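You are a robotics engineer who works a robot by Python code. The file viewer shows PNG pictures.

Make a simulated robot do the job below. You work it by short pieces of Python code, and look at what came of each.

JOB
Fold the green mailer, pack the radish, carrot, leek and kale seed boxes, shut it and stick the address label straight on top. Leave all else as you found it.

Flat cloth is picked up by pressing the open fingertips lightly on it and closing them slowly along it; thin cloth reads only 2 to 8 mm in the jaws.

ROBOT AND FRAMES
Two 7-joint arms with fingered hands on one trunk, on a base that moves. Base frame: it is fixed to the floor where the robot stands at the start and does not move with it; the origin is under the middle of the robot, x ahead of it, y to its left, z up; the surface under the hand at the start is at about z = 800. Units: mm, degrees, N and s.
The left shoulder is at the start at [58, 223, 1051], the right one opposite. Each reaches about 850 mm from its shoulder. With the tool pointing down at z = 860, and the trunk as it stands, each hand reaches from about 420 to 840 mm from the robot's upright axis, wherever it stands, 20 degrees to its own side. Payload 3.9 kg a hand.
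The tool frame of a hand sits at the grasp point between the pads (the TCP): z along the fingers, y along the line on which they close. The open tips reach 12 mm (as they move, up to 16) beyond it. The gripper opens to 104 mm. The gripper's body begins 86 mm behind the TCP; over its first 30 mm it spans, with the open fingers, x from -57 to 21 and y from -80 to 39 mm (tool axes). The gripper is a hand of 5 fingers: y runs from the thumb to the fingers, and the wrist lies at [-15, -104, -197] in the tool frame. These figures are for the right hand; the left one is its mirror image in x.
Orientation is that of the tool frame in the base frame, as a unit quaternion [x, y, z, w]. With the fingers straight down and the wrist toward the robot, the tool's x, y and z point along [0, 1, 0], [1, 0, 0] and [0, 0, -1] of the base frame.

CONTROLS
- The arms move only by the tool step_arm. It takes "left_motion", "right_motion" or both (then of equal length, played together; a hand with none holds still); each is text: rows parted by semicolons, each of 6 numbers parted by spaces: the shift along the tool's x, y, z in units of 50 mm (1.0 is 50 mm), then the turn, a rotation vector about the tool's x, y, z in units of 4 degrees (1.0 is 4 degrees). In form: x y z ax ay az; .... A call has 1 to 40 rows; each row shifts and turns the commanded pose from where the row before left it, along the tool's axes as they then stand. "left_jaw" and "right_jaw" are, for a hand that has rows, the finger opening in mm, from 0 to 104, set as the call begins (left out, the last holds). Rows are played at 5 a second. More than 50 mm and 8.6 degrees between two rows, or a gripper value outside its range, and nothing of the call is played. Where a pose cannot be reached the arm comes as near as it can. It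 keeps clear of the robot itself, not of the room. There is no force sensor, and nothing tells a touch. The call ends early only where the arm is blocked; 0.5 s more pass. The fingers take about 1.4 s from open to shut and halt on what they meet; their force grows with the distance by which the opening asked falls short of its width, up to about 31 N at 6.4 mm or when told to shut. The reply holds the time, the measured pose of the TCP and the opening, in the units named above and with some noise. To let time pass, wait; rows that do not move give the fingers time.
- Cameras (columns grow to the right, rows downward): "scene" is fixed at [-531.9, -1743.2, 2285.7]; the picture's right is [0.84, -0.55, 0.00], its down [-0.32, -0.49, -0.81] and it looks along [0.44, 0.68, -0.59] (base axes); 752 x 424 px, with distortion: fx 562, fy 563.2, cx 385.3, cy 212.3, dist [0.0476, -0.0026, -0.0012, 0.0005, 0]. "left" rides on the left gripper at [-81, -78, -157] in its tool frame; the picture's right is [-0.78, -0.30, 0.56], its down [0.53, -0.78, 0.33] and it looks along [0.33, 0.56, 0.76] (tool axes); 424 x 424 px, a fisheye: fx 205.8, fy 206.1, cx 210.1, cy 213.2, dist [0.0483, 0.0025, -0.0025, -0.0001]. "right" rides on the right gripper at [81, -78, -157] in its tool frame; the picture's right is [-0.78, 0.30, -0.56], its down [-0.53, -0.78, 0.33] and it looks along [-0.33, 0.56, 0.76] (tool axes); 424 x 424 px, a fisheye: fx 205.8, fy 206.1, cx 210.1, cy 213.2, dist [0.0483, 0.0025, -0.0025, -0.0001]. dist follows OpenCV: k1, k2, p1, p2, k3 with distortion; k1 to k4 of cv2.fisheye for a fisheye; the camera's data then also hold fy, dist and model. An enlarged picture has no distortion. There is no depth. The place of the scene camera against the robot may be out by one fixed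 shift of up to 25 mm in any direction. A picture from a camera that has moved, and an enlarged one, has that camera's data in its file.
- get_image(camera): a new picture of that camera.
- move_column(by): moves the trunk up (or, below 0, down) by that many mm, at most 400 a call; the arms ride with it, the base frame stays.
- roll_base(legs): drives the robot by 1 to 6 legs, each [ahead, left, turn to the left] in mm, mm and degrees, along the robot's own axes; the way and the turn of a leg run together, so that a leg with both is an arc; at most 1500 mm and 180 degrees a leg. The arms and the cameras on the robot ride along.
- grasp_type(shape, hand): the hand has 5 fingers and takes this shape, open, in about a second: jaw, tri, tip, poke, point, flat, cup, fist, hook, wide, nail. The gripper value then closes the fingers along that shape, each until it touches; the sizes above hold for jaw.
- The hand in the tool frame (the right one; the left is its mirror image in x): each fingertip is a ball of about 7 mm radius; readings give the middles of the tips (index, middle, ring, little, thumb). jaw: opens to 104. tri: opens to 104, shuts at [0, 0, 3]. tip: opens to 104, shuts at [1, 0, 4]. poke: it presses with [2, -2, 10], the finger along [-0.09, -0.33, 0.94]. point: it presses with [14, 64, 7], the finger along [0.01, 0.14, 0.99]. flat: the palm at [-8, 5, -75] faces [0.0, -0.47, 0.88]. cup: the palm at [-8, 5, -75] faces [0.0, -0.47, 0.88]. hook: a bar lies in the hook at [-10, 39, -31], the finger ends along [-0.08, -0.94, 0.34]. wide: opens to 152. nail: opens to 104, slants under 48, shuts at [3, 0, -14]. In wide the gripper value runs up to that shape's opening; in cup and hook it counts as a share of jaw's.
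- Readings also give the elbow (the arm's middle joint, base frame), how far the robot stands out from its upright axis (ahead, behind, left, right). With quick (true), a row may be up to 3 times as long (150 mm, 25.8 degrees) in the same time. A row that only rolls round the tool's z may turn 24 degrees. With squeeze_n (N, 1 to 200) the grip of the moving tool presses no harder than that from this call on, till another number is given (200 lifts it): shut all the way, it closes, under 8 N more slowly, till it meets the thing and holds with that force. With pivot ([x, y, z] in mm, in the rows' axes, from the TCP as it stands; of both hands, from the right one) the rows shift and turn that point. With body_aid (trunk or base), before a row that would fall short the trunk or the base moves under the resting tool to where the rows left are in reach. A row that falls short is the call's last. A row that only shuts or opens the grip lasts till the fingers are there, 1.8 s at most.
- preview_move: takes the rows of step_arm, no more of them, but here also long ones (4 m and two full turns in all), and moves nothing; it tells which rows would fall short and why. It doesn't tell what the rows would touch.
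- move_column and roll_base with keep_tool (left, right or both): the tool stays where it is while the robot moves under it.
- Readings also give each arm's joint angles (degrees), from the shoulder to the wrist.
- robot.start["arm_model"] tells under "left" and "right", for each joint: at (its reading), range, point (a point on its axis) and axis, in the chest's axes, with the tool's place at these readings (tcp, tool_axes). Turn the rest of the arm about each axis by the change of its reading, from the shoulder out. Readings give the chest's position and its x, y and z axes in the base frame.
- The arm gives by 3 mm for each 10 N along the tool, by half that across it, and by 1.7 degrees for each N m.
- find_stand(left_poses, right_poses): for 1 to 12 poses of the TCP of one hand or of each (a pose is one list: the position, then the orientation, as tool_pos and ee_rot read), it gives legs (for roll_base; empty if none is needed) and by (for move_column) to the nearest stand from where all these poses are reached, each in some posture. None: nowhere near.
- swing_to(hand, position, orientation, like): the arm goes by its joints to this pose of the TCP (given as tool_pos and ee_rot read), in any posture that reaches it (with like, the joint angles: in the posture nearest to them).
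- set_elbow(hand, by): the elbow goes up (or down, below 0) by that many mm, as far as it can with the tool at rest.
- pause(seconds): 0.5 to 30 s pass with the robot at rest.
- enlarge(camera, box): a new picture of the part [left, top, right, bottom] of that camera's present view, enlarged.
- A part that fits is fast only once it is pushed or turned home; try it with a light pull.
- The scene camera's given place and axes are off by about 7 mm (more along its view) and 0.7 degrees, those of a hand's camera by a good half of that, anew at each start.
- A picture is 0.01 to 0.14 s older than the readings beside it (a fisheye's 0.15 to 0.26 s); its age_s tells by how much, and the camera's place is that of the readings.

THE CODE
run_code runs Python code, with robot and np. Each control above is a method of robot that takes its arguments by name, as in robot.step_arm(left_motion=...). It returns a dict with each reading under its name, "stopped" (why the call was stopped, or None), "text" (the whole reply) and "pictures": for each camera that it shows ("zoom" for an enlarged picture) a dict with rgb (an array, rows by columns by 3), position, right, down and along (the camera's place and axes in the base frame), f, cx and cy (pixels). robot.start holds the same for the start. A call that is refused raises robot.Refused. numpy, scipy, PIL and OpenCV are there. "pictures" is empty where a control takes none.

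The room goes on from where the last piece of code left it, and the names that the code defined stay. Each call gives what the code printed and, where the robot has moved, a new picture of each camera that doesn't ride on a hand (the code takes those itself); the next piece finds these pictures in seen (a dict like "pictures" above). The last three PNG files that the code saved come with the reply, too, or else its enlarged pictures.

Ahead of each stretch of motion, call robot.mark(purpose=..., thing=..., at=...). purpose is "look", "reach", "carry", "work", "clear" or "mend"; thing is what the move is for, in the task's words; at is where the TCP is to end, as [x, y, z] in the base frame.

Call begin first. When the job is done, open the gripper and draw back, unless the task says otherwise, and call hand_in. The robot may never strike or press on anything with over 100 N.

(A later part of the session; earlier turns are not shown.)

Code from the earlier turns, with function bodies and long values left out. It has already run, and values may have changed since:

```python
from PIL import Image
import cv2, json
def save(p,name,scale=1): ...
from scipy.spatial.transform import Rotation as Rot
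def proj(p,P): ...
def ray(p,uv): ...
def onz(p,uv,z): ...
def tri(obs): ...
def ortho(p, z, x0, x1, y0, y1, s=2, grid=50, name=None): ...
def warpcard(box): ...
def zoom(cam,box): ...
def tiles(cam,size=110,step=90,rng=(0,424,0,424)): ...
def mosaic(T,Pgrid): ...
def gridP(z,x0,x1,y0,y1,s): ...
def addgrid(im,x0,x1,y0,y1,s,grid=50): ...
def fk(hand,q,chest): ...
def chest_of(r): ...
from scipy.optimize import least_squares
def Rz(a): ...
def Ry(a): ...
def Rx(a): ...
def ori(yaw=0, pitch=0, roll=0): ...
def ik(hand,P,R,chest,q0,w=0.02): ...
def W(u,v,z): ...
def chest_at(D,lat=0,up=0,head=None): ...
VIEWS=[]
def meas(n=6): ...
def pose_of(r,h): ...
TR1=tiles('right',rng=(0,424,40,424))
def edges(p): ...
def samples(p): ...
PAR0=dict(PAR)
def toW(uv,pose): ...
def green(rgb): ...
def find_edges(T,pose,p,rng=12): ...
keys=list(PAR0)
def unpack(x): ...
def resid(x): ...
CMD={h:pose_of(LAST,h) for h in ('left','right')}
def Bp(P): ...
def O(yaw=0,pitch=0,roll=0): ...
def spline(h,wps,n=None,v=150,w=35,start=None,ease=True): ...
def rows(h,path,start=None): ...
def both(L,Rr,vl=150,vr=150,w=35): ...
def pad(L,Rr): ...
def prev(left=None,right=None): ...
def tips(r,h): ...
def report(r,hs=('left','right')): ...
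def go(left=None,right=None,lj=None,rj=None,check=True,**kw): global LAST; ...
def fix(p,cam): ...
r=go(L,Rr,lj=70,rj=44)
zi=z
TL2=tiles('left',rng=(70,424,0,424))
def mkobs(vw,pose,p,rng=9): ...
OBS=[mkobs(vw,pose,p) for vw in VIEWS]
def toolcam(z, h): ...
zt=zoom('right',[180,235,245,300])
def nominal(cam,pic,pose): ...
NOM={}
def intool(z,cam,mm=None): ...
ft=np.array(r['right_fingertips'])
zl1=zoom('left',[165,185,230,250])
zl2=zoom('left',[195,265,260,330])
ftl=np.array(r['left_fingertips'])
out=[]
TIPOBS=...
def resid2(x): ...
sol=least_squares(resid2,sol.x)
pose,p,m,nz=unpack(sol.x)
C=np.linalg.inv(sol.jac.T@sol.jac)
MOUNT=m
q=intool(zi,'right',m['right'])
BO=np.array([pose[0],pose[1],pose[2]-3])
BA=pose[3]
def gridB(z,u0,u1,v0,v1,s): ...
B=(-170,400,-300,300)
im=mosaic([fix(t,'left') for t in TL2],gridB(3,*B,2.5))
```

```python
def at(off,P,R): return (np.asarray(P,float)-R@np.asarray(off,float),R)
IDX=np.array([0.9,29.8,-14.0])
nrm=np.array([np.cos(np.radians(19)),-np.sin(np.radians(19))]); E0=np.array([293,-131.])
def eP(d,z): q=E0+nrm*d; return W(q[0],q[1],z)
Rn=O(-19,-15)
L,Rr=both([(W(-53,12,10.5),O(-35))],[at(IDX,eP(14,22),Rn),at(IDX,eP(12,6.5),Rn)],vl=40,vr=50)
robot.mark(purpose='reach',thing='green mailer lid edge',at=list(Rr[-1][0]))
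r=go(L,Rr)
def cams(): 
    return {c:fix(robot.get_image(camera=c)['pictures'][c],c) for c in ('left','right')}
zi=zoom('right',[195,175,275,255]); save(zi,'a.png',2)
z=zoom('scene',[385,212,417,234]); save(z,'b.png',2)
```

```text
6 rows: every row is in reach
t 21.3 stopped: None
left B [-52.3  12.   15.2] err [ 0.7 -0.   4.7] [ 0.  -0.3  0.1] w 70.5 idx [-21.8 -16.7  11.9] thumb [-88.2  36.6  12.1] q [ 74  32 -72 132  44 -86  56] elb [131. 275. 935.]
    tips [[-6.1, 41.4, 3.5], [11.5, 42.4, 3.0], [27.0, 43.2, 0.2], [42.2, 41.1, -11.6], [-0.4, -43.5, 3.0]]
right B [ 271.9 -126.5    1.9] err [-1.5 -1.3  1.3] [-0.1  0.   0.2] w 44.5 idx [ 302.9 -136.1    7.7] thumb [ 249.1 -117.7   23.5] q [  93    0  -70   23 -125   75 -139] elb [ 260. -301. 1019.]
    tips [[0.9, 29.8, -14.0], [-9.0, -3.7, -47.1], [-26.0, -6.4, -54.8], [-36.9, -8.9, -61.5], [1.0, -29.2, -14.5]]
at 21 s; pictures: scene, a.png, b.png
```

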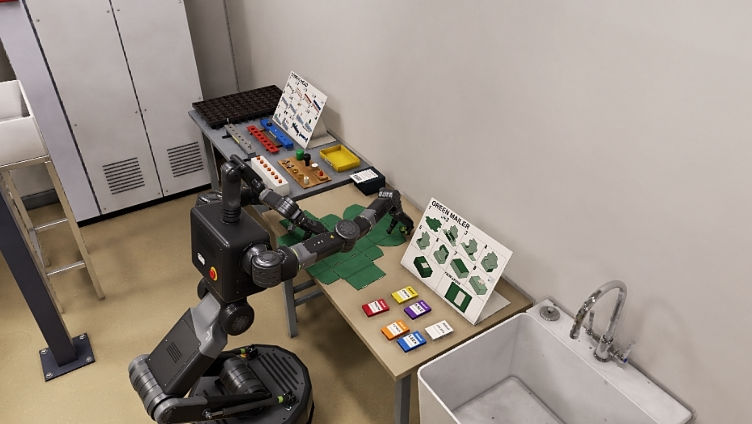

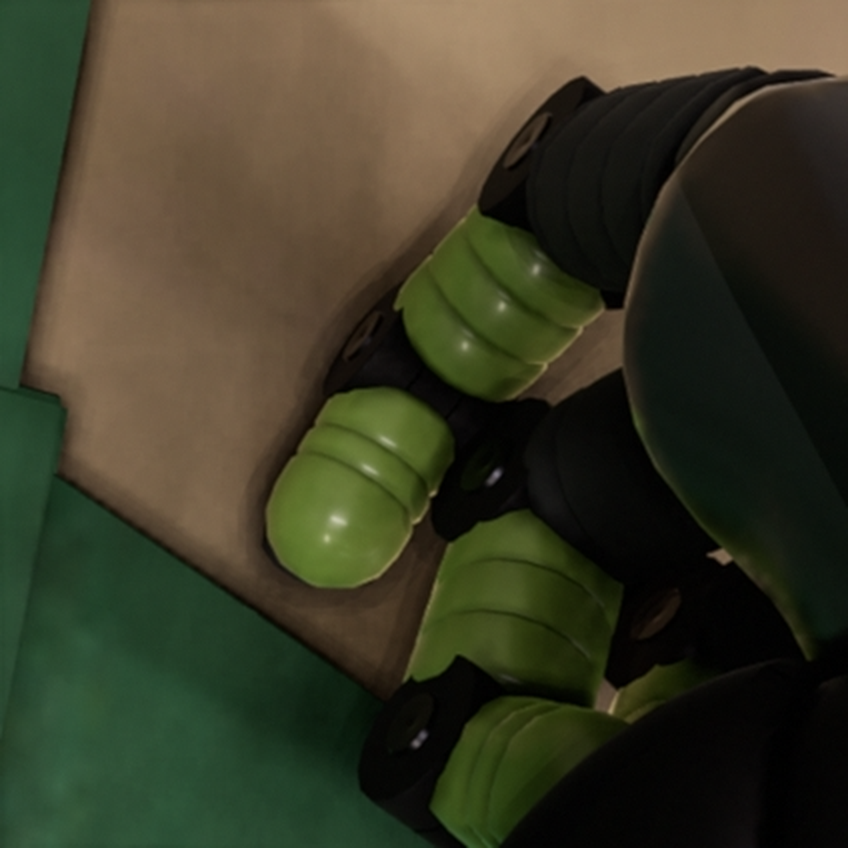

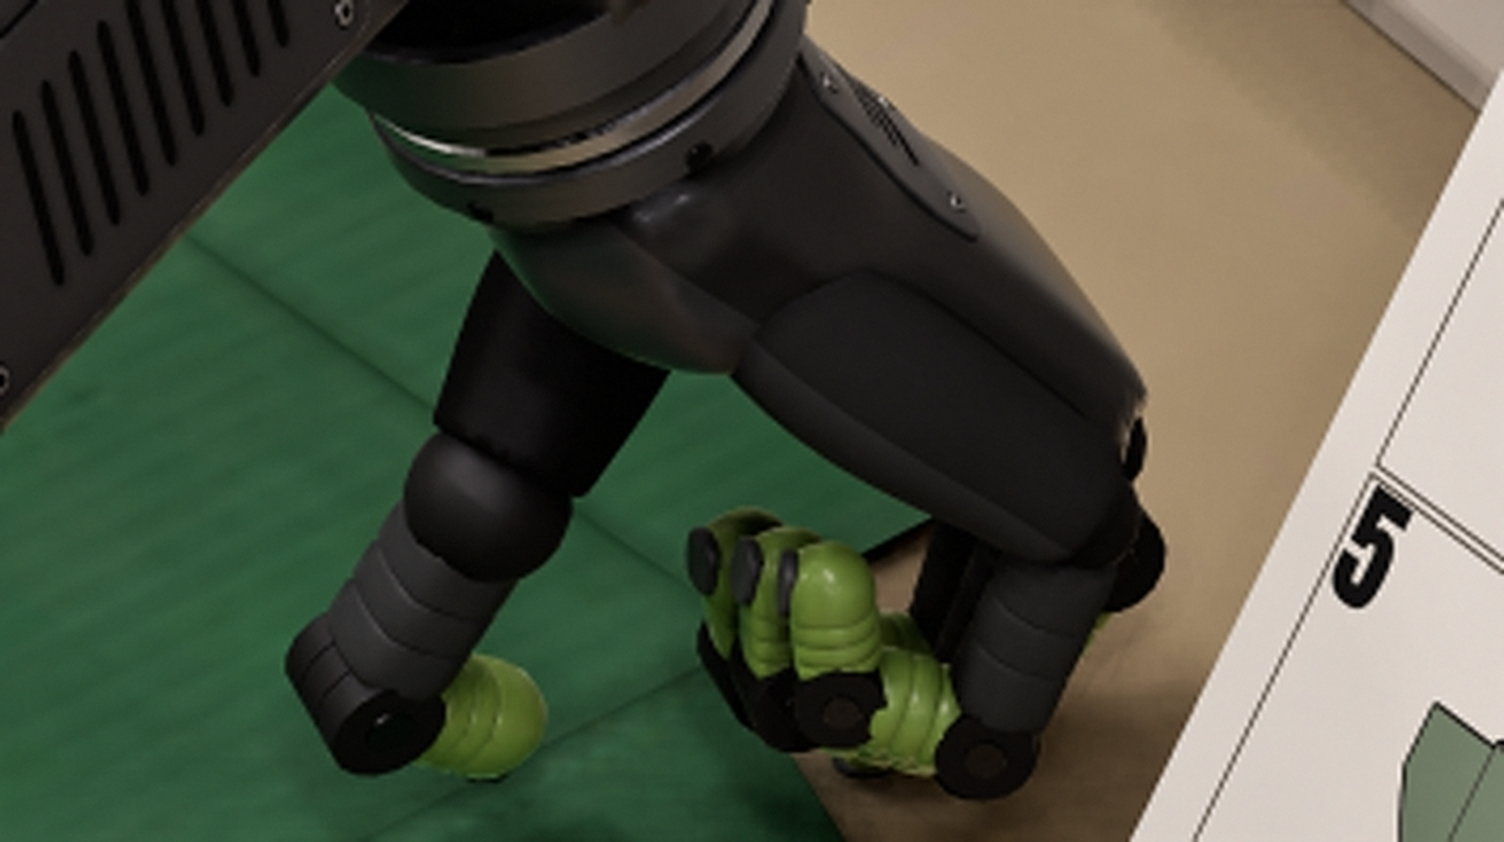

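```python
PB=dict(p)
def fitblank(T,cam,pose0,rng=6):
    vw=dict(cam=cam,T=T); o=mkobs(vw,pose0,PB,rng); mm=MOUNT[cam]
    pos=o['pos']+o['Rc']@mm[:3]; d=o['d']@(o['Rc']@Rot.from_rotvec(np.radians(mm[3:])).as_matrix()).T
    P,N=samples(PB)
    def f(x):
        PW=toW(P,x); NW=np.c_[N,np.zeros(len(N))]@Rz(x[3]).T
        X=pos+d*((x[2]-pos[2])/d[:,2])[:,None]
        return ((X-PW[o['idx']])*NW[o['idx']]).sum(1)
    s=least_squares(f,pose0,loss='cauchy',f_scale=0.4); print(np.median(abs(s.fun)))
    return s.x
T=tiles('right',rng=(0,424,40,424)); x=fitblank(T,'right',pose); print(x,pose)
def camtool(pic,cam):
    Rc=np.array([pic['right'],pic['down'],pic['along']]).T; R=Rc@NOM[cam][1].T
    return pic['position']-R@NOM[cam][0],R
P,R=camtool(T[0],'right'); t=P+R@IDX; print('index rel. to blank top',Rz(x[3]).T@(t-x[:3]))
T=tiles('left',rng=(70,424,0,424)); x=fitblank(T,'left',pose); print(x)
P,R=camtool(T[0],'left'); print([(Rz(x[3]).T@(P+R@np.array(t)-x[:3])).round(1) for t in r['left_fingertips']])
zi=zoom('right',[212,205,252,245]); im=(255*(zi['rgb']/255.)**0.55).astype(np.uint8); Image.fromarray(im).resize((848,848),Image.LANCZOS).save('a.png')
z=zoom('left',[105,85,170,150]); save(z,'l.png',2)
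```

```text
right 59
0.07354864534192682
[303.09198195 -82.96070578 801.7949271    6.73181985] [303.52199601 -82.27498179 802.35757093   6.74283166]
index rel. to blank top [ 303.12282289 -135.52562092    4.62288582]
left 117
0.17049973765486126
[303.70370343 -83.14773196 801.87084683   6.84511561]
[array([-23.3, -16.2,   9.1]), array([-12.3,  -2.4,   9.6]), array([-2.8,  9.9, 12.4]), array([ 4.2, 23.5, 24.2]), array([-89.4,  37.3,   9.4])]
at 21 s; pictures: a.png, l.png
```

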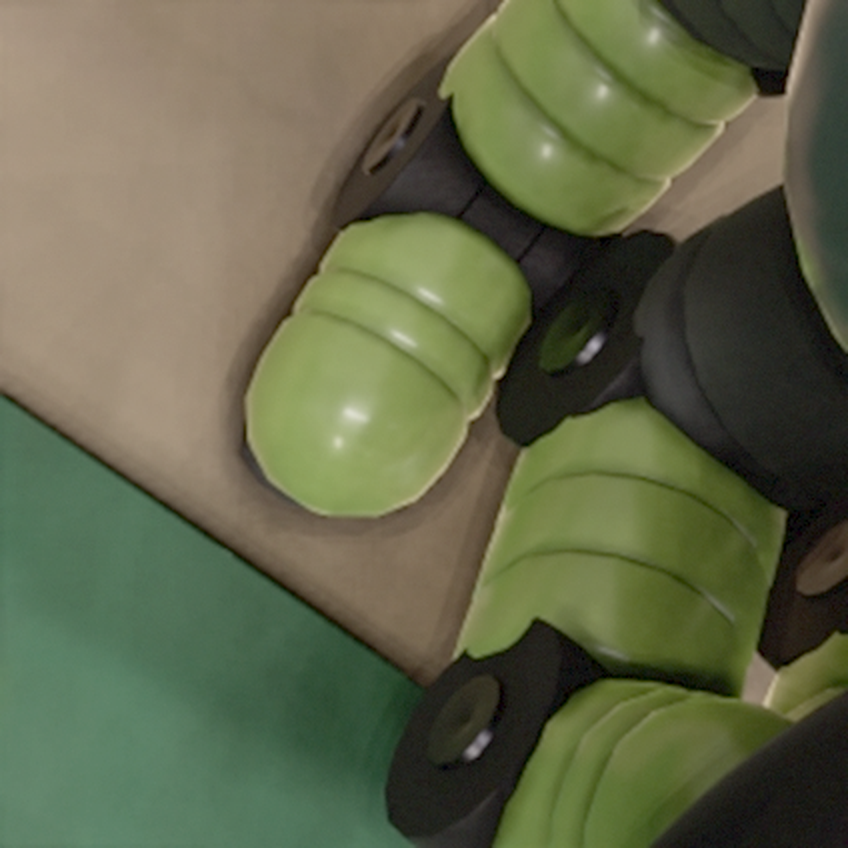

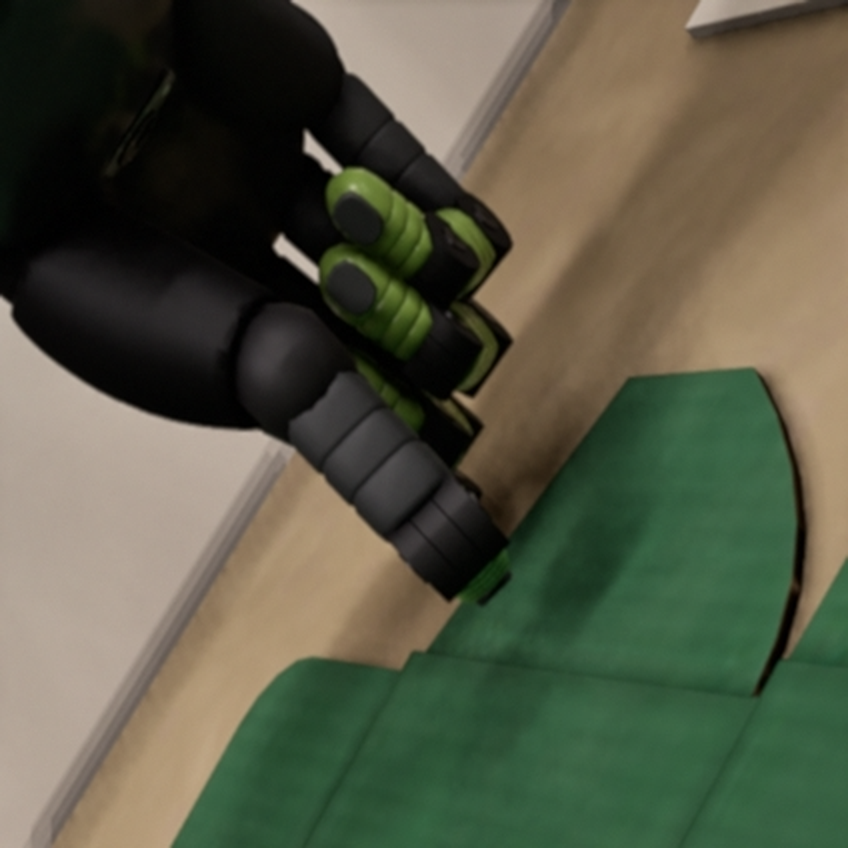

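```python
Rr=spline('right',[at(IDX,eP(11,4.5),Rn),at(IDX,eP(3,4.5),Rn)],v=15)
robot.mark(purpose='work',thing='green mailer lid edge',at=list(Rr[-1][0]))
r=go(right=Rr)
def gam(z,name,g=0.6,s=2):
    im=(255*(z['rgb']/255.)**g).astype(np.uint8); im=Image.fromarray(im); im.resize((int(im.width*s),int(im.height*s)),Image.LANCZOS).save(name)
zi=zoom('right',[205,195,265,255]); gam(zi,'a.png')
z=zoom('left',[105,85,170,150]); gam(z,'l.png')
```

```text
5 rows: every row is in reach
t 22.9 stopped: None
left B [-52.3  11.9  15.3] err [ 0.7 -0.1  4.8] [-0.  -0.4  0. ] w 70.5 idx [-21.3 -16.8  11.7] thumb [-88.1  36.5  12.1] q [ 74  32 -72 132  44 -86  56] elb [129. 276. 933.]
    tips [[-5.8, 41.8, 3.9], [11.0, 41.8, 3.6], [27.0, 43.2, 0.2], [42.0, 42.3, -11.4], [-0.4, -43.5, 3.0]]
right B [ 264.8 -121.4    2. ] err [-0.1  0.9  3.4] [-0.2 -0.3  0.1] w 45.2 idx [ 297.3 -131.     7.8] thumb [ 241.8 -112.4   23.4] q [  92    4  -71   31 -126   77 -135] elb [ 257. -321. 1015.]
    tips [[1.4, 31.4, -14.1], [-9.0, -3.7, -47.1], [-26.0, -6.4, -54.8], [-36.9, -8.9, -61.5], [1.0, -29.2, -14.5]]
at 23 s; pictures: scene, a.png, l.png
```

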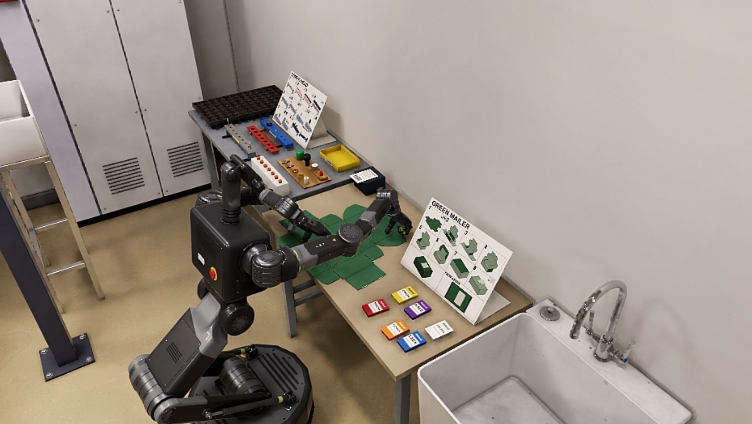

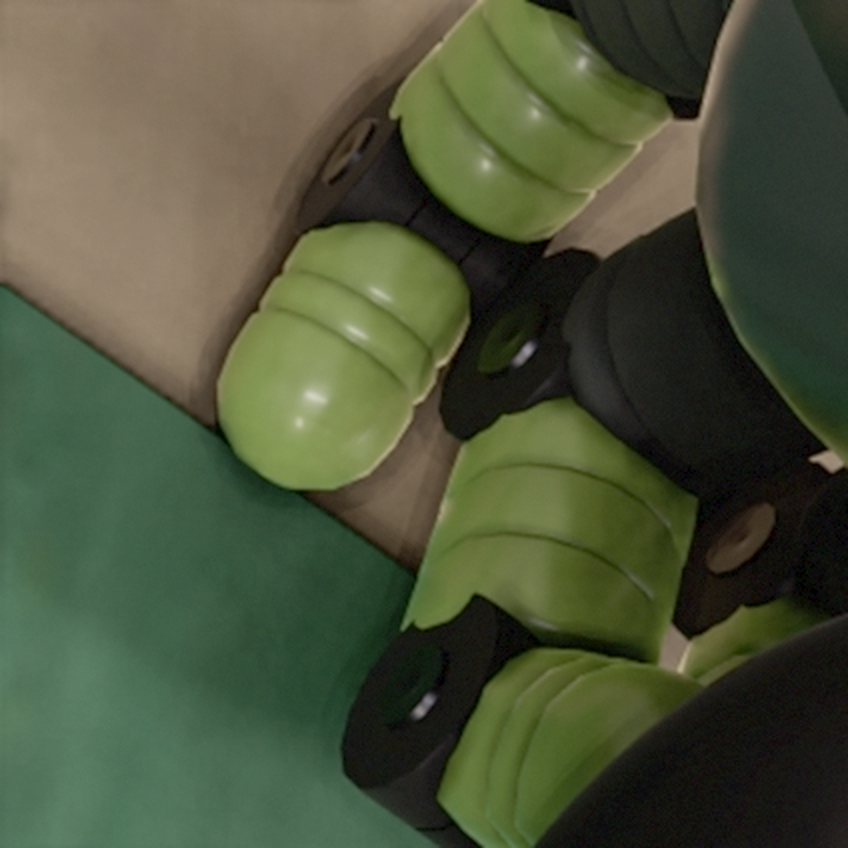

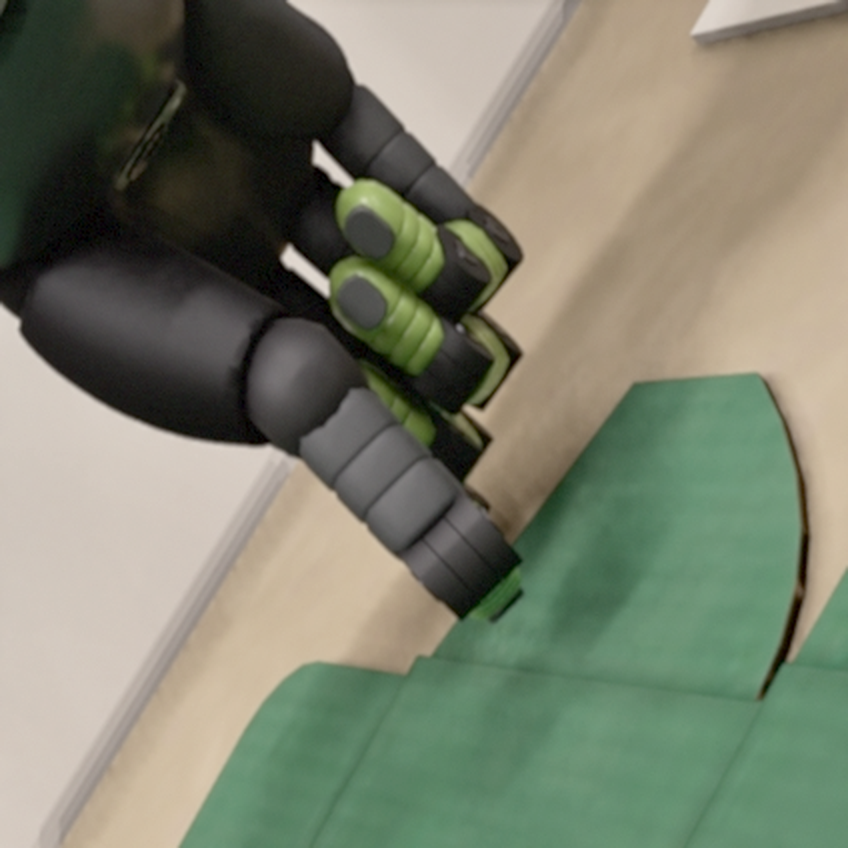

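```python
Rr=spline('right',[at(IDX,eP(2,8),Rn),at(IDX,eP(0.5,20),Rn)],v=18)
robot.mark(purpose='work',thing='green mailer lid edge',at=list(Rr[-1][0]))
r=go(right=Rr)
zi=zoom('right',[205,195,265,255]); gam(zi,'a.png')
z=zoom('left',[105,85,170,150]); gam(z,'l.png')
```

```text
6 rows: every row is in reach
t 24.7 stopped: None
left B [-52.5  11.5  15.4] err [ 0.5 -0.5  4.9] [-0.2 -0.5  0. ] w 70.0 idx [-21.6 -17.2  12. ] thumb [-88.4  36.1  12. ] q [ 74  32 -72 132  44 -86  56] elb [129. 276. 933.]
    tips [[-5.8, 41.8, 3.9], [10.7, 42.4, 3.0], [27.0, 43.2, 0.2], [42.0, 42.3, -11.4], [-0.4, -43.5, 3.0]]
right B [ 263.5 -124.3   14.9] err [ 1.  -2.9  0.8] [-0.3  0.1  0.2] w 43.9 idx [ 294.8 -134.3   21.5] thumb [ 240.7 -115.4   36.5] q [  93    4  -71   33 -125   79 -134] elb [ 261. -328. 1021.]
    tips [[0.6, 30.0, -14.8], [-9.0, -3.7, -47.1], [-26.0, -6.4, -54.8], [-36.9, -8.9, -61.5], [1.0, -29.2, -14.5]]
at 25 s; pictures: scene, a.png, l.png
```

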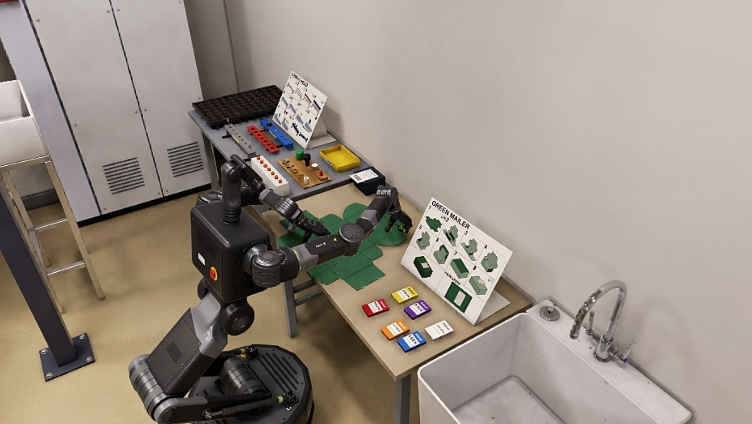

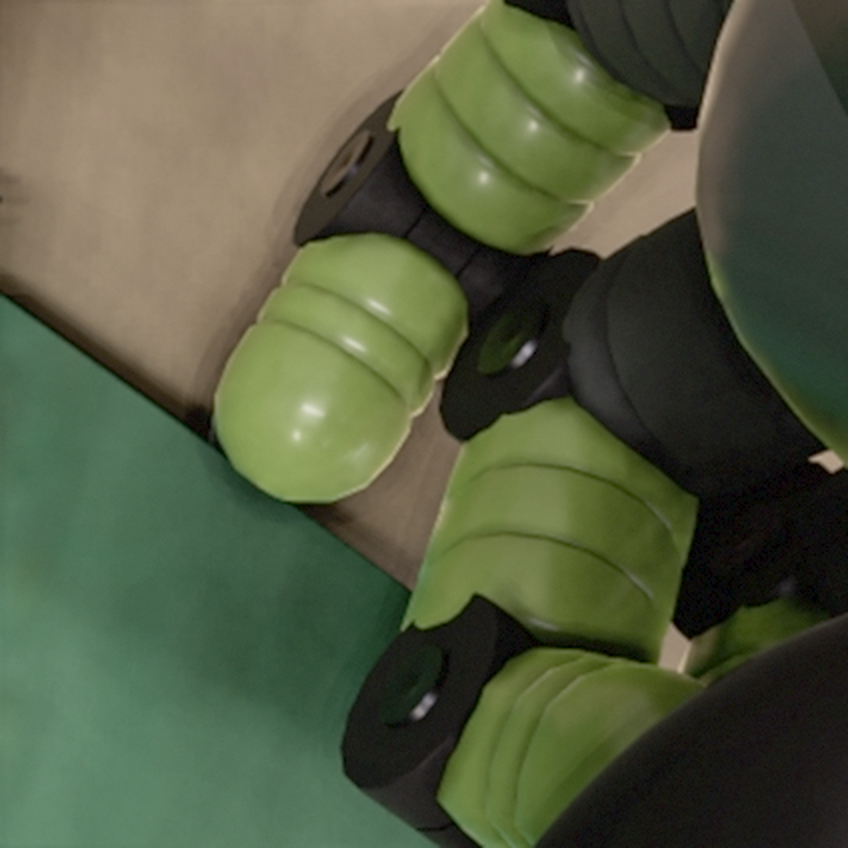

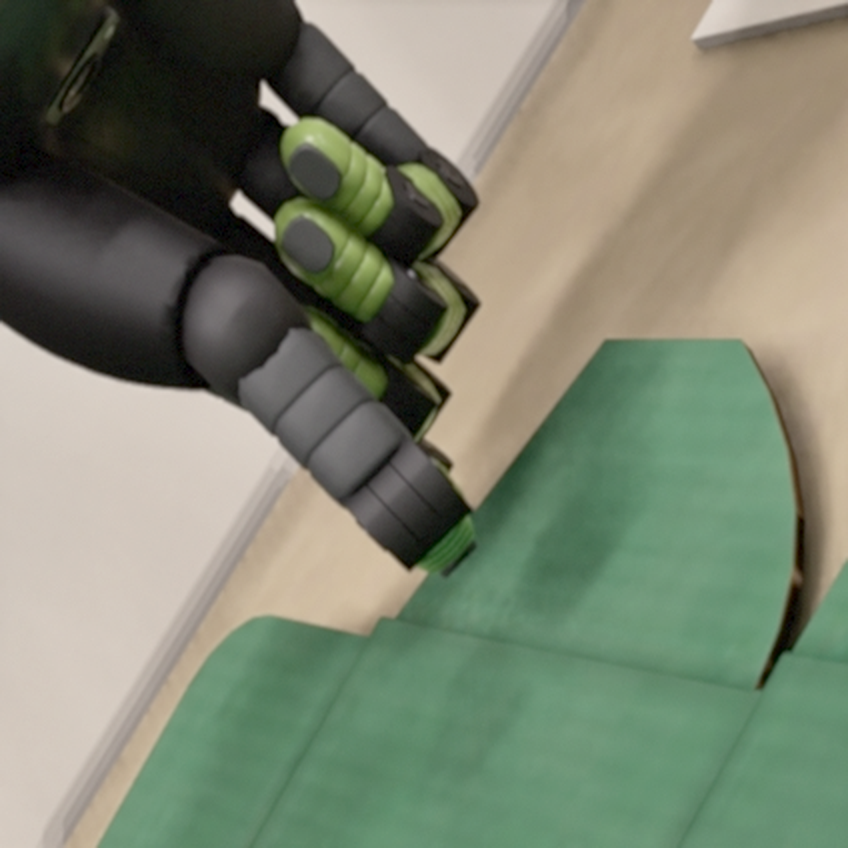

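```python
def Rb(axis,a): return Rot.from_rotvec(Rz(BA)@np.array(axis,float)*np.radians(a)).as_matrix()
H0=W(77,0,2); P_s,R_s=CMD['right']; tip_s=P_s+R_s@IDX
NOTCH=IDX+R_s.T@(Rz(BA)@np.array([-4*nrm[0],-4*nrm[1],-5.5])); N_s=P_s+R_s@NOTCH
def lidpose(th,short,turn):
    Q=Rb([0,-1,0],th-3.6); rad=Q@Rb([0,-1,0],3.6)@Rz(BA)@np.array([1.,0,0])
    return at(NOTCH,H0+Q@(N_s-H0)-short*rad,Rb([0,-1,0],turn)@R_s)
Rr=spline('right',[lidpose(t,s,t-3.6) for t,s in [(8,0.7),(14,1.4),(20,2.0),(26,2.6),(32,3.2)]],v=70)
robot.mark(purpose='work',thing='green mailer back wall',at=list(Rr[-1][0]))
r=go(right=Rr)
zi=zoom('right',[205,195,265,255]); gam(zi,'a.png')
C=cams(); save(C['left'],'l.png',2)
z=zoom('scene',[310,180,430,260]); save(z,'b.png',2)
```

```text
8 rows: every row is in reach
t 26.9 stopped: None
left B [-52.5  11.2  16.1] err [ 0.5 -0.8  5.6] [-0.2 -0.4 -0.1] w 51.1 idx [-28.9 -13.4  12.6] thumb [-74.   25.4  14. ] q [ 74  32 -72 132  44 -86  56] elb [129. 276. 933.]
    tips [[-6.6, 33.4, 3.8], [11.3, 38.4, 2.8], [27.0, 42.0, 0.0], [42.0, 42.3, -11.4], [-0.8, -25.8, 2.0]]
right B [ 229.5 -123.6  101.4] err [-2.1 -2.2  2.2] [ 0.1  0.2 -0.1] w 43.7 idx [ 253.9 -133.9  121.9] thumb [ 199.3 -114.7  109.7] q [  90   26  -72   86 -145   81 -104] elb [ 244. -449. 1005.]
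    tips [[0.6, 30.0, -14.8], [-9.0, -3.7, -47.1], [-26.0, -6.4, -54.8], [-36.9, -8.9, -61.5], [1.0, -29.2, -14.5]]
at 27 s; pictures: scene, a.png, l.png, b.png
```

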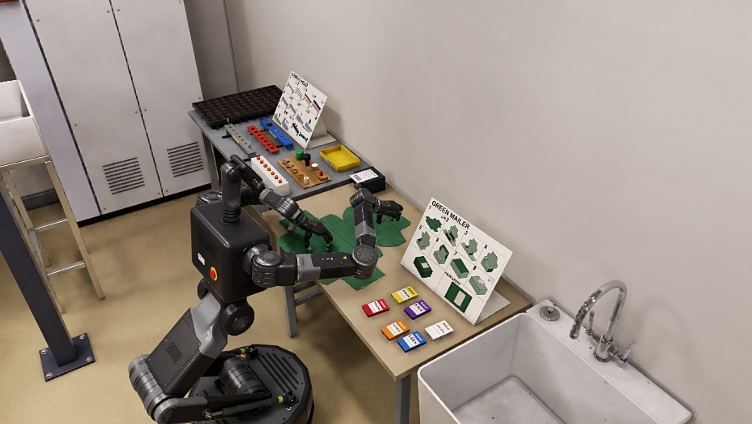

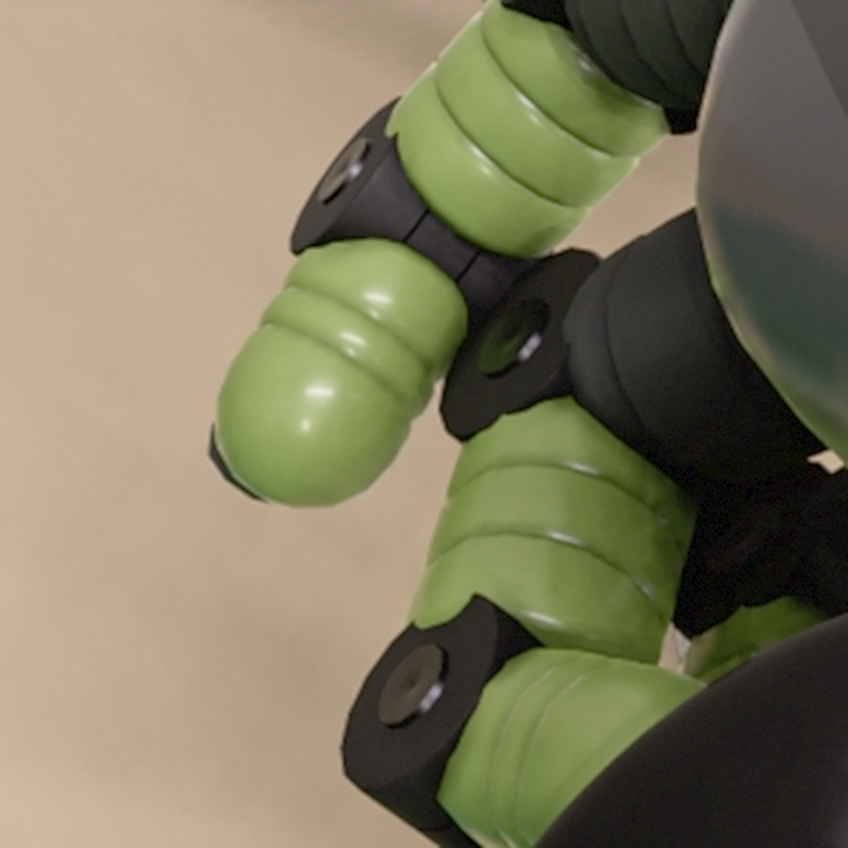

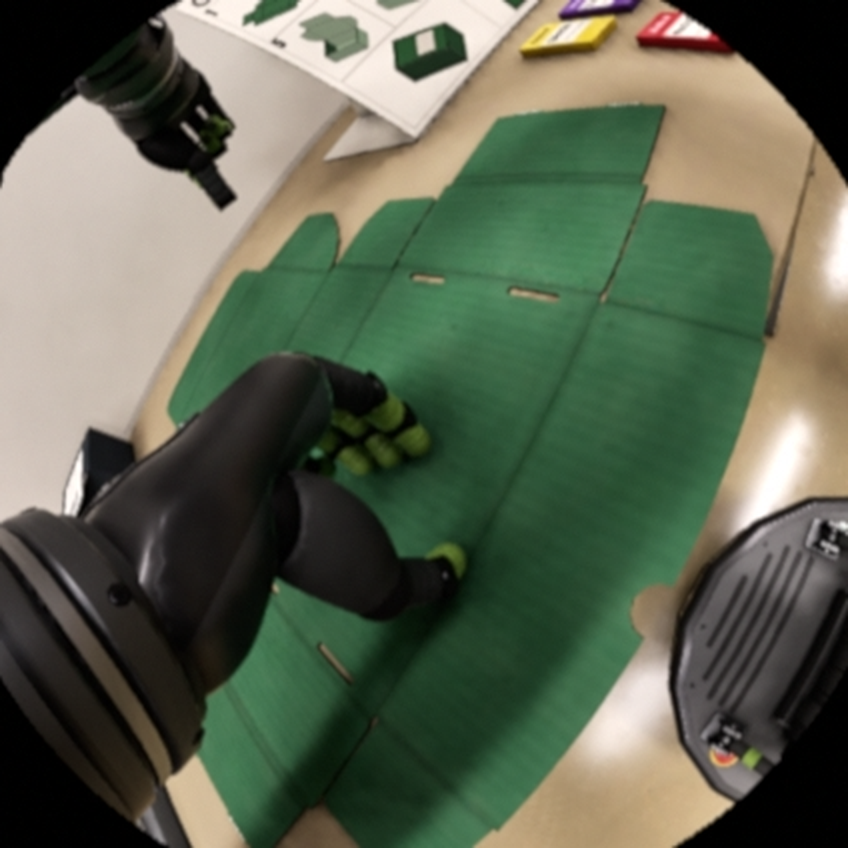

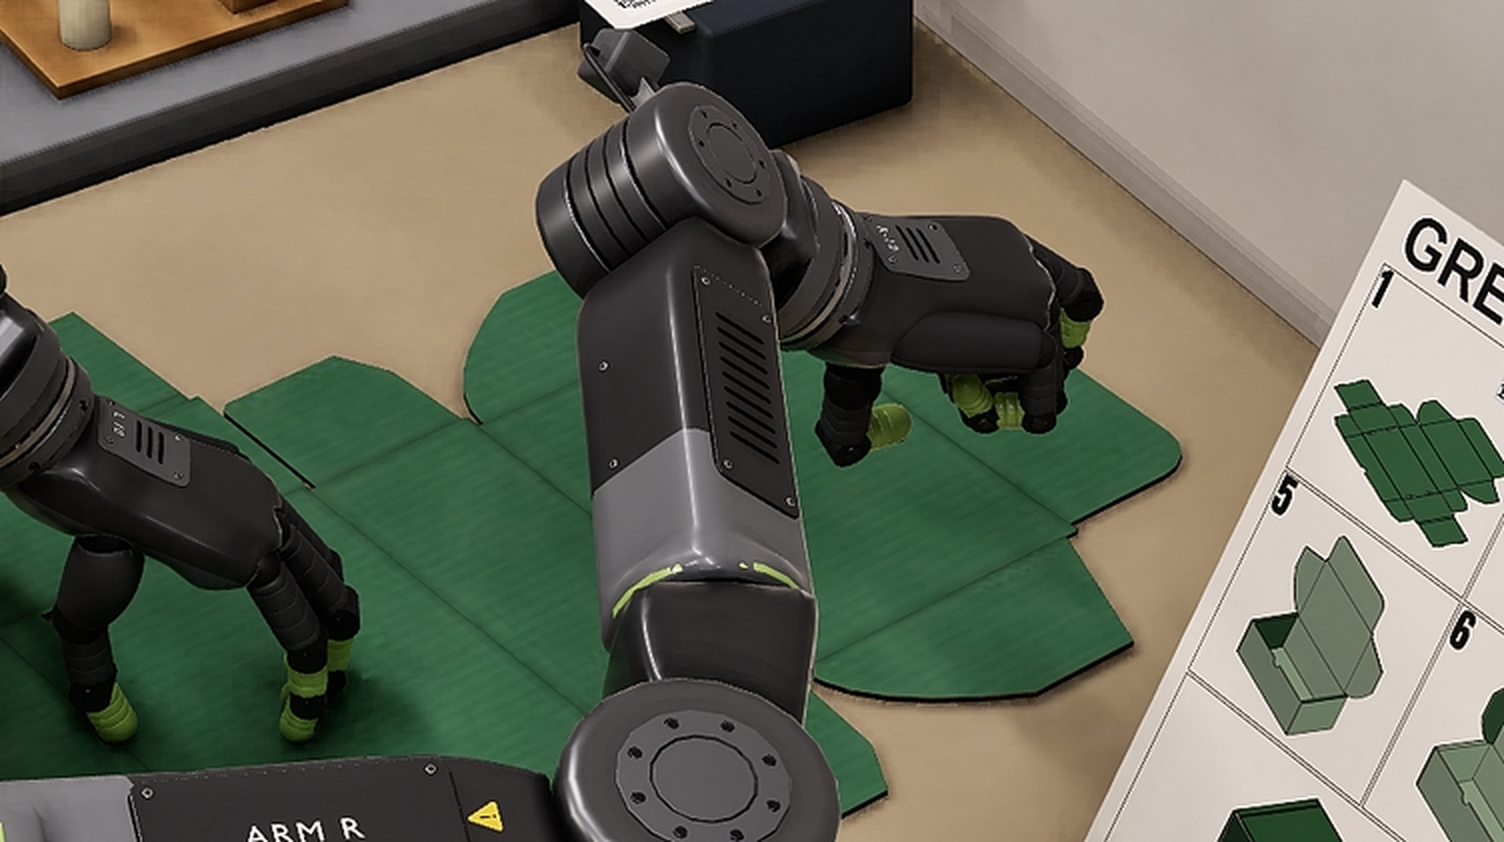

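```python
T=tiles('left',rng=(70,424,0,424)); x=fitblank(T,'left',pose,rng=12); x=fitblank(T,'left',x); print(x)
T=tiles('right',rng=(0,424,40,424)); x2=fitblank(T,'right',x); print(x2)
print('shift in B',Bp(x[:3]),x[3]-BA, 'at edge', Bp(toW(np.array([E0]),x)[0]))
zl1=zoom('left',[150,180,280,310]); save(zl1,'l.png',2)
```

```text
left 125
0.3109330984436266
left 113
0.2877928128793636
[300.05306313 -83.52172611 800.48013322   6.56203749]
right 71
0.131343607215669
[300.9293401  -81.90485779 800.65571265   6.26494257]
shift in B [-3.59132299 -0.83082243  1.12256228] -0.18079416855433106 at edge [ 288.9938546  -132.7547166     1.12256228]
at 27 s; pictures: l.png
```

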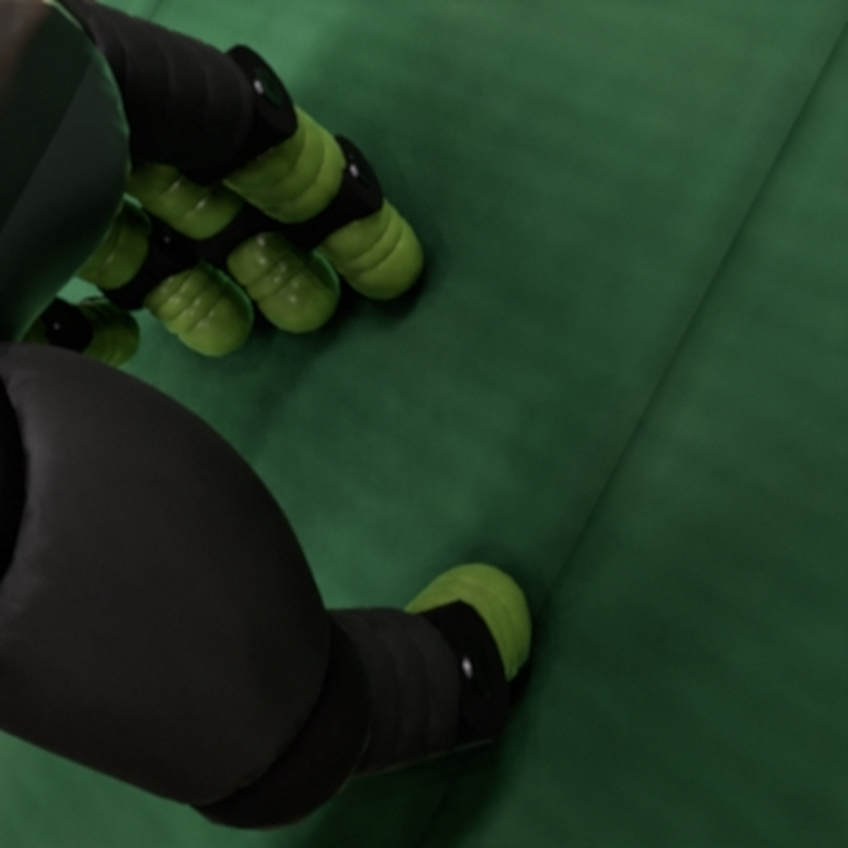

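```python
BO=np.array([300.5,-82.7,799.4]); BA=6.45
Rn=O(-19,-15)
Rr=spline('right',[at(IDX,eP(10,50),O(-19,-8)),at(IDX,eP(12,14),Rn),at(IDX,eP(11,4.5),Rn)],v=[110,70,25])
Rr+=spline('right',[at(IDX,eP(2.5,4.5),Rn)],v=15,start=Rr[-1])
Rr+=spline('right',[at(IDX,eP(1.8,8),Rn),at(IDX,eP(-0.3,26),Rn)],v=20,start=Rr[-1])
robot.mark(purpose='mend',thing='green mailer lid edge',at=list(Rr[-1][0]))
r=go(right=Rr)
zi=zoom('right',[205,195,265,255]); gam(zi,'a.png')
z=zoom('left',[105,85,170,150]); gam(z,'l.png')
```

```text
20 rows: every row is in reach
t 31.6 stopped: None
left B [-49.5  11.1  16.5] err [ 0.5 -0.7  6. ] [-0.3 -0.4 -0.1] w 74.7 idx [-18.  -18.4  13.1] thumb [-85.   35.9  12. ] q [ 74  32 -72 132  44 -86  56] elb [130. 275. 931.]
    tips [[-6.3, 42.6, 3.8], [10.9, 43.3, 3.6], [27.0, 42.0, 0.0], [42.0, 42.3, -11.4], [0.1, -43.3, 4.1]]
right B [ 260.2 -121.6   22.1] err [-1.6 -0.4  1.9] [-0.1  0.1  0.3] w 44.0 idx [ 291.5 -131.5   28.6] thumb [ 237.4 -112.8   43.7] q [  93    6  -71   37 -125   80 -132] elb [ 262. -333. 1017.]
    tips [[0.6, 30.0, -14.8], [-9.0, -3.7, -47.1], [-26.0, -6.4, -54.8], [-36.9, -8.9, -61.5], [1.0, -29.2, -14.5]]
at 32 s; pictures: scene, a.png, l.png
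```

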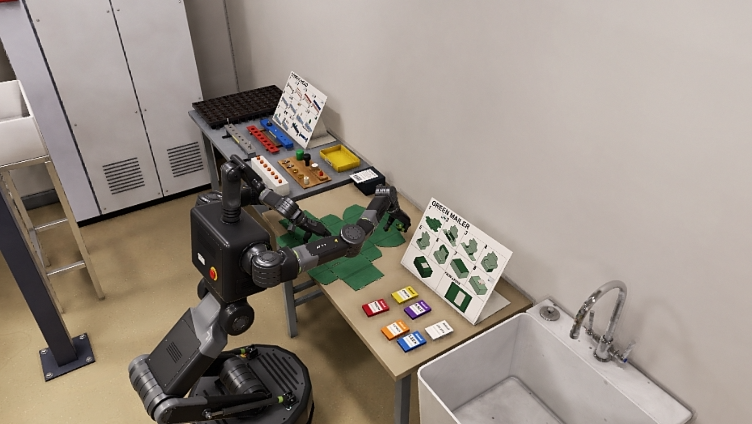

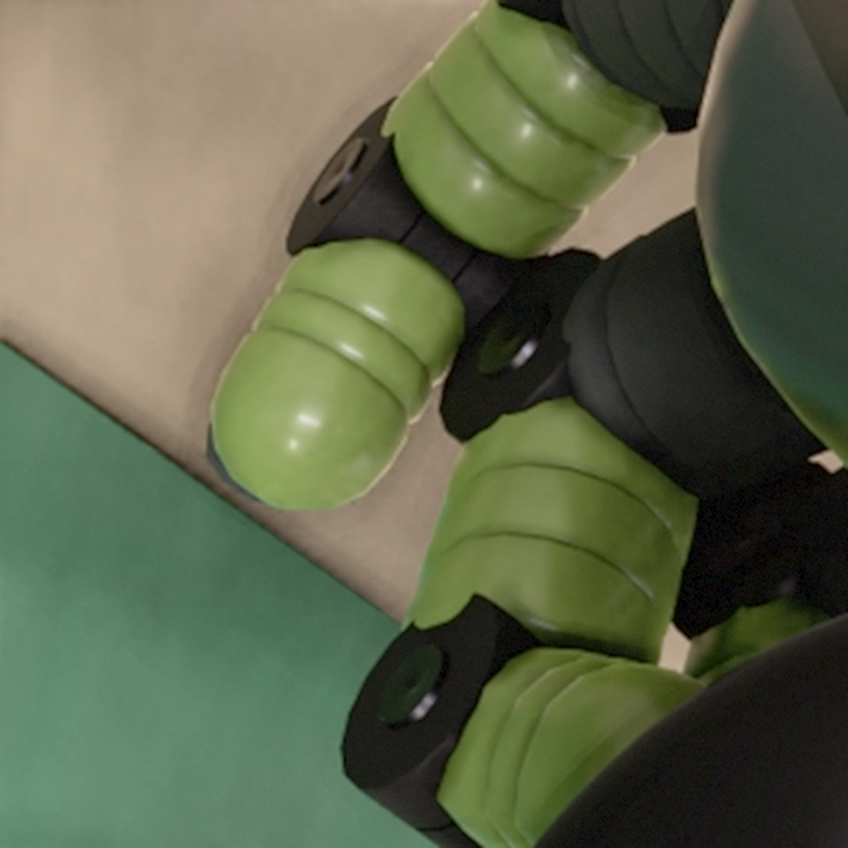

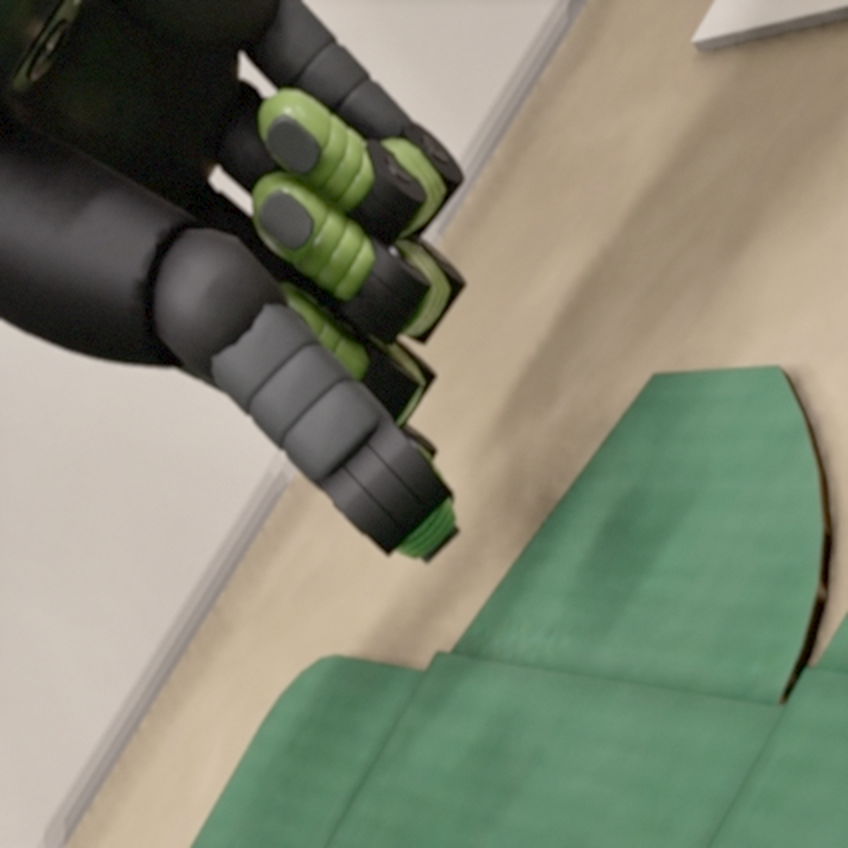

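```python
T=tiles('left',rng=(70,424,0,424)); x=fitblank(T,'left',x,rng=12); x=fitblank(T,'left',x); print(x)
T=tiles('right',rng=(0,424,40,424)); x2=fitblank(T,'right',x); print(x2)
print('shift in B',Bp(x[:3]),x[3]-BA, 'at edge', Bp(toW(np.array([E0]),x)[0]),Bp(toW(np.array([E0]),x2)[0]))
print(r['text'])
zl1=zoom('left',[150,180,280,310]); save(zl1,'l.png',2)
```

```text
left 122
0.2719017947764671
left 115
0.3120387079288719
[299.29756873 -83.81064786 802.63355023   6.08935501]
right 65
0.06255854483506007
[297.21820724 -81.64280983 802.9823113    5.89248858]
shift in B [-1.31958607 -0.96854129  3.23355023] -0.3606449895537702 at edge [ 290.8500431  -133.81020566    3.23355023] [ 288.56920654 -132.42560127    3.5823113 ]
clock: 31.6
left_tool_pos: [250.1, -77.2, 815.9]
left_ee_rot: [0.859, 0.513, 0.002, 0.004]
left_grip_width: 74.7
left_shape: jaw
left_fingertips: [[-6.3, 42.6, 3.8], [10.9, 43.3, 3.6], [27.0, 42.0, 0.0], [42.0, 42.3, -11.4], [0.1, -43.3, 4.1]]
left_joint angles: [74.1, 32.3, -72.5, 131.6, 43.8, -85.9, 56.0]
left_elbow: [129.6, 275.4, 931.3]
right_tool_pos: [572.7, -174.3, 821.5]
right_ee_rot: [0.772, 0.622, -0.083, -0.101]
right_grip_width: 44.0
right_shape: nail
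right_fingertips: [[0.6, 30.0, -14.8], [-9.0, -3.7, -47.1], [-26.0, -6.4, -54.8], [-36.9, -8.9, -61.5], [1.0, -29.2, -14.5]]
right_joint angles: [93.0, 6.3, -71.4, 37.1, -124.6, 80.4, -132.0]
right_elbow: [262.5, -332.7, 1017.4]
right joints allow a turn about the tool's z of: [20.0, -30.0]
trunk travel left (down, up): [-175.0, 216.0]
robot x, y, heading: [-145.7, -140.7, 6.1]
stands out: [787.0, 423.0, 452.0, 316.0]
chest position: [-127.2, -132.8, 1056.8]
chest axes: [[0.9801, 0.1044, -0.169], [-0.106, 0.9944, -0.0002], [0.168, 0.0181, 0.9856]]
at 32 s; pictures: l.png
```

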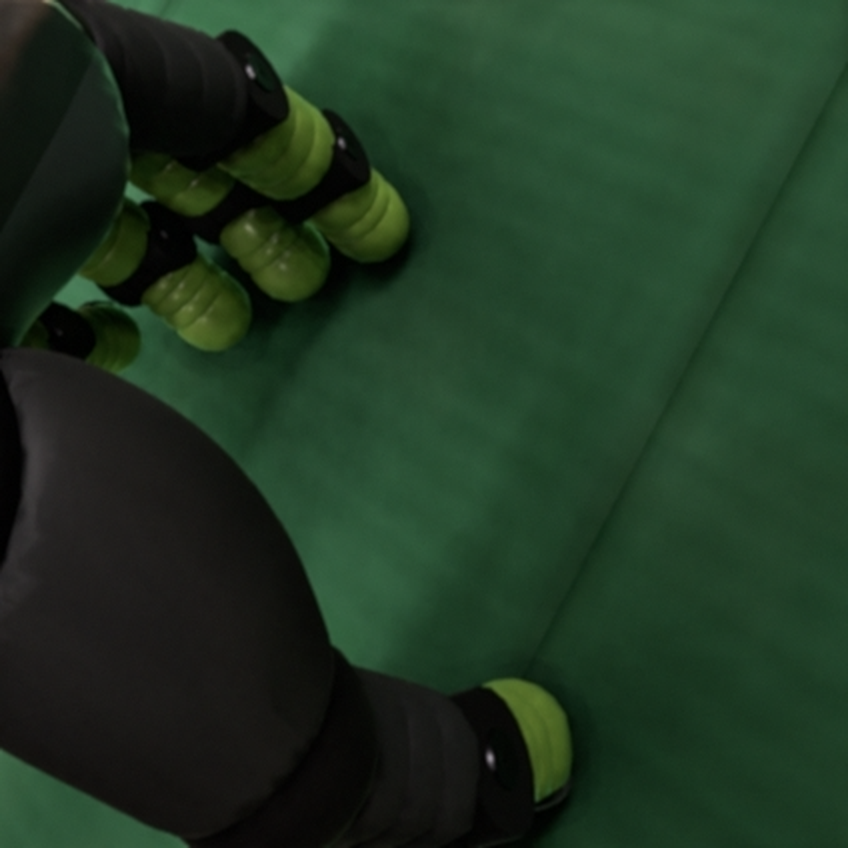

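```python
BO=np.array([298.6,-82.9,799.4]); BA=6.0
L=spline('left',[(W(-47,8,26),O(-35)),(W(-42,-8,26),O(-35))],n=5)
L+=spline('left',[(W(-42,-8,9.5),O(-35))],n=4,start=L[-1])
Rn=O(-19,-15)
Rr=spline('right',[at(IDX,eP(12,20),Rn),at(IDX,eP(13,6),Rn)],n=9)
robot.mark(purpose='mend',thing='green mailer base and lid edge',at=list(Rr[-1][0]))
r=go(L,Rr,lj=0)
T=tiles('left',rng=(70,424,0,424)); x=fitblank(T,'left',x,rng=8); print(x)
T=tiles('right',rng=(0,424,40,424)); x2=fitblank(T,'right',x); print(x2)
P,R=camtool(T[0],'right'); t=P+R@IDX; q=Rz(x2[3]).T@(t-x2[:3]); print('index rel. to blank top',q,'d',(q[:2]-E0)@nrm)
print('at edge', Bp(toW(np.array([E0]),x)[0]),Bp(toW(np.array([E0]),x2)[0]))
zi=zoom('right',[205,195,265,255]); gam(zi,'a.png')
```

```text
9 rows: every row is in reach
t 33.7 stopped: None
left B [-42.1  -8.3  15.1] err [-0.1 -0.3  5.6] [-0.1 -0.5  0.1] w 67.3 idx [-10.7 -37.9  11.6] thumb [-77.7  16.1  12.7] q [ 74  29 -73 129  43 -86  56] elb [141. 260. 931.]
    tips [[-6.3, 42.6, 3.8], [11.0, 40.6, 3.7], [27.0, 42.0, 0.0], [42.0, 42.3, -11.4], [-0.3, -43.2, 2.0]]
right B [ 273.1 -127.3    2.1] err [-1.3 -1.8  1.9] [-0.3  0.2  0.2] w 44.0 idx [ 304.4 -137.3    8.6] thumb [ 250.3 -118.4   23.7] q [  92    3  -72   29 -124   76 -136] elb [ 260. -317. 1014.]
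    tips [[0.6, 30.0, -14.8], [-9.0, -3.7, -47.1], [-26.0, -6.4, -54.8], [-36.9, -8.9, -61.5], [1.0, -29.2, -14.5]]
left 108
0.27615276309966524
[299.60396361 -80.91743779 803.29151045   5.6653629 ]
right 58
0.062422382741265874
[298.02684291 -82.34326393 801.41216414   5.89315298]
index rel. to blank top [ 304.69325519 -137.59853848    5.3535046 ] d 13.204463989173012
at edge [ 293.43559697 -130.84226933    3.89151045] [ 292.24337514 -130.9325703     2.01216414]
at 34 s; pictures: scene, a.png
```

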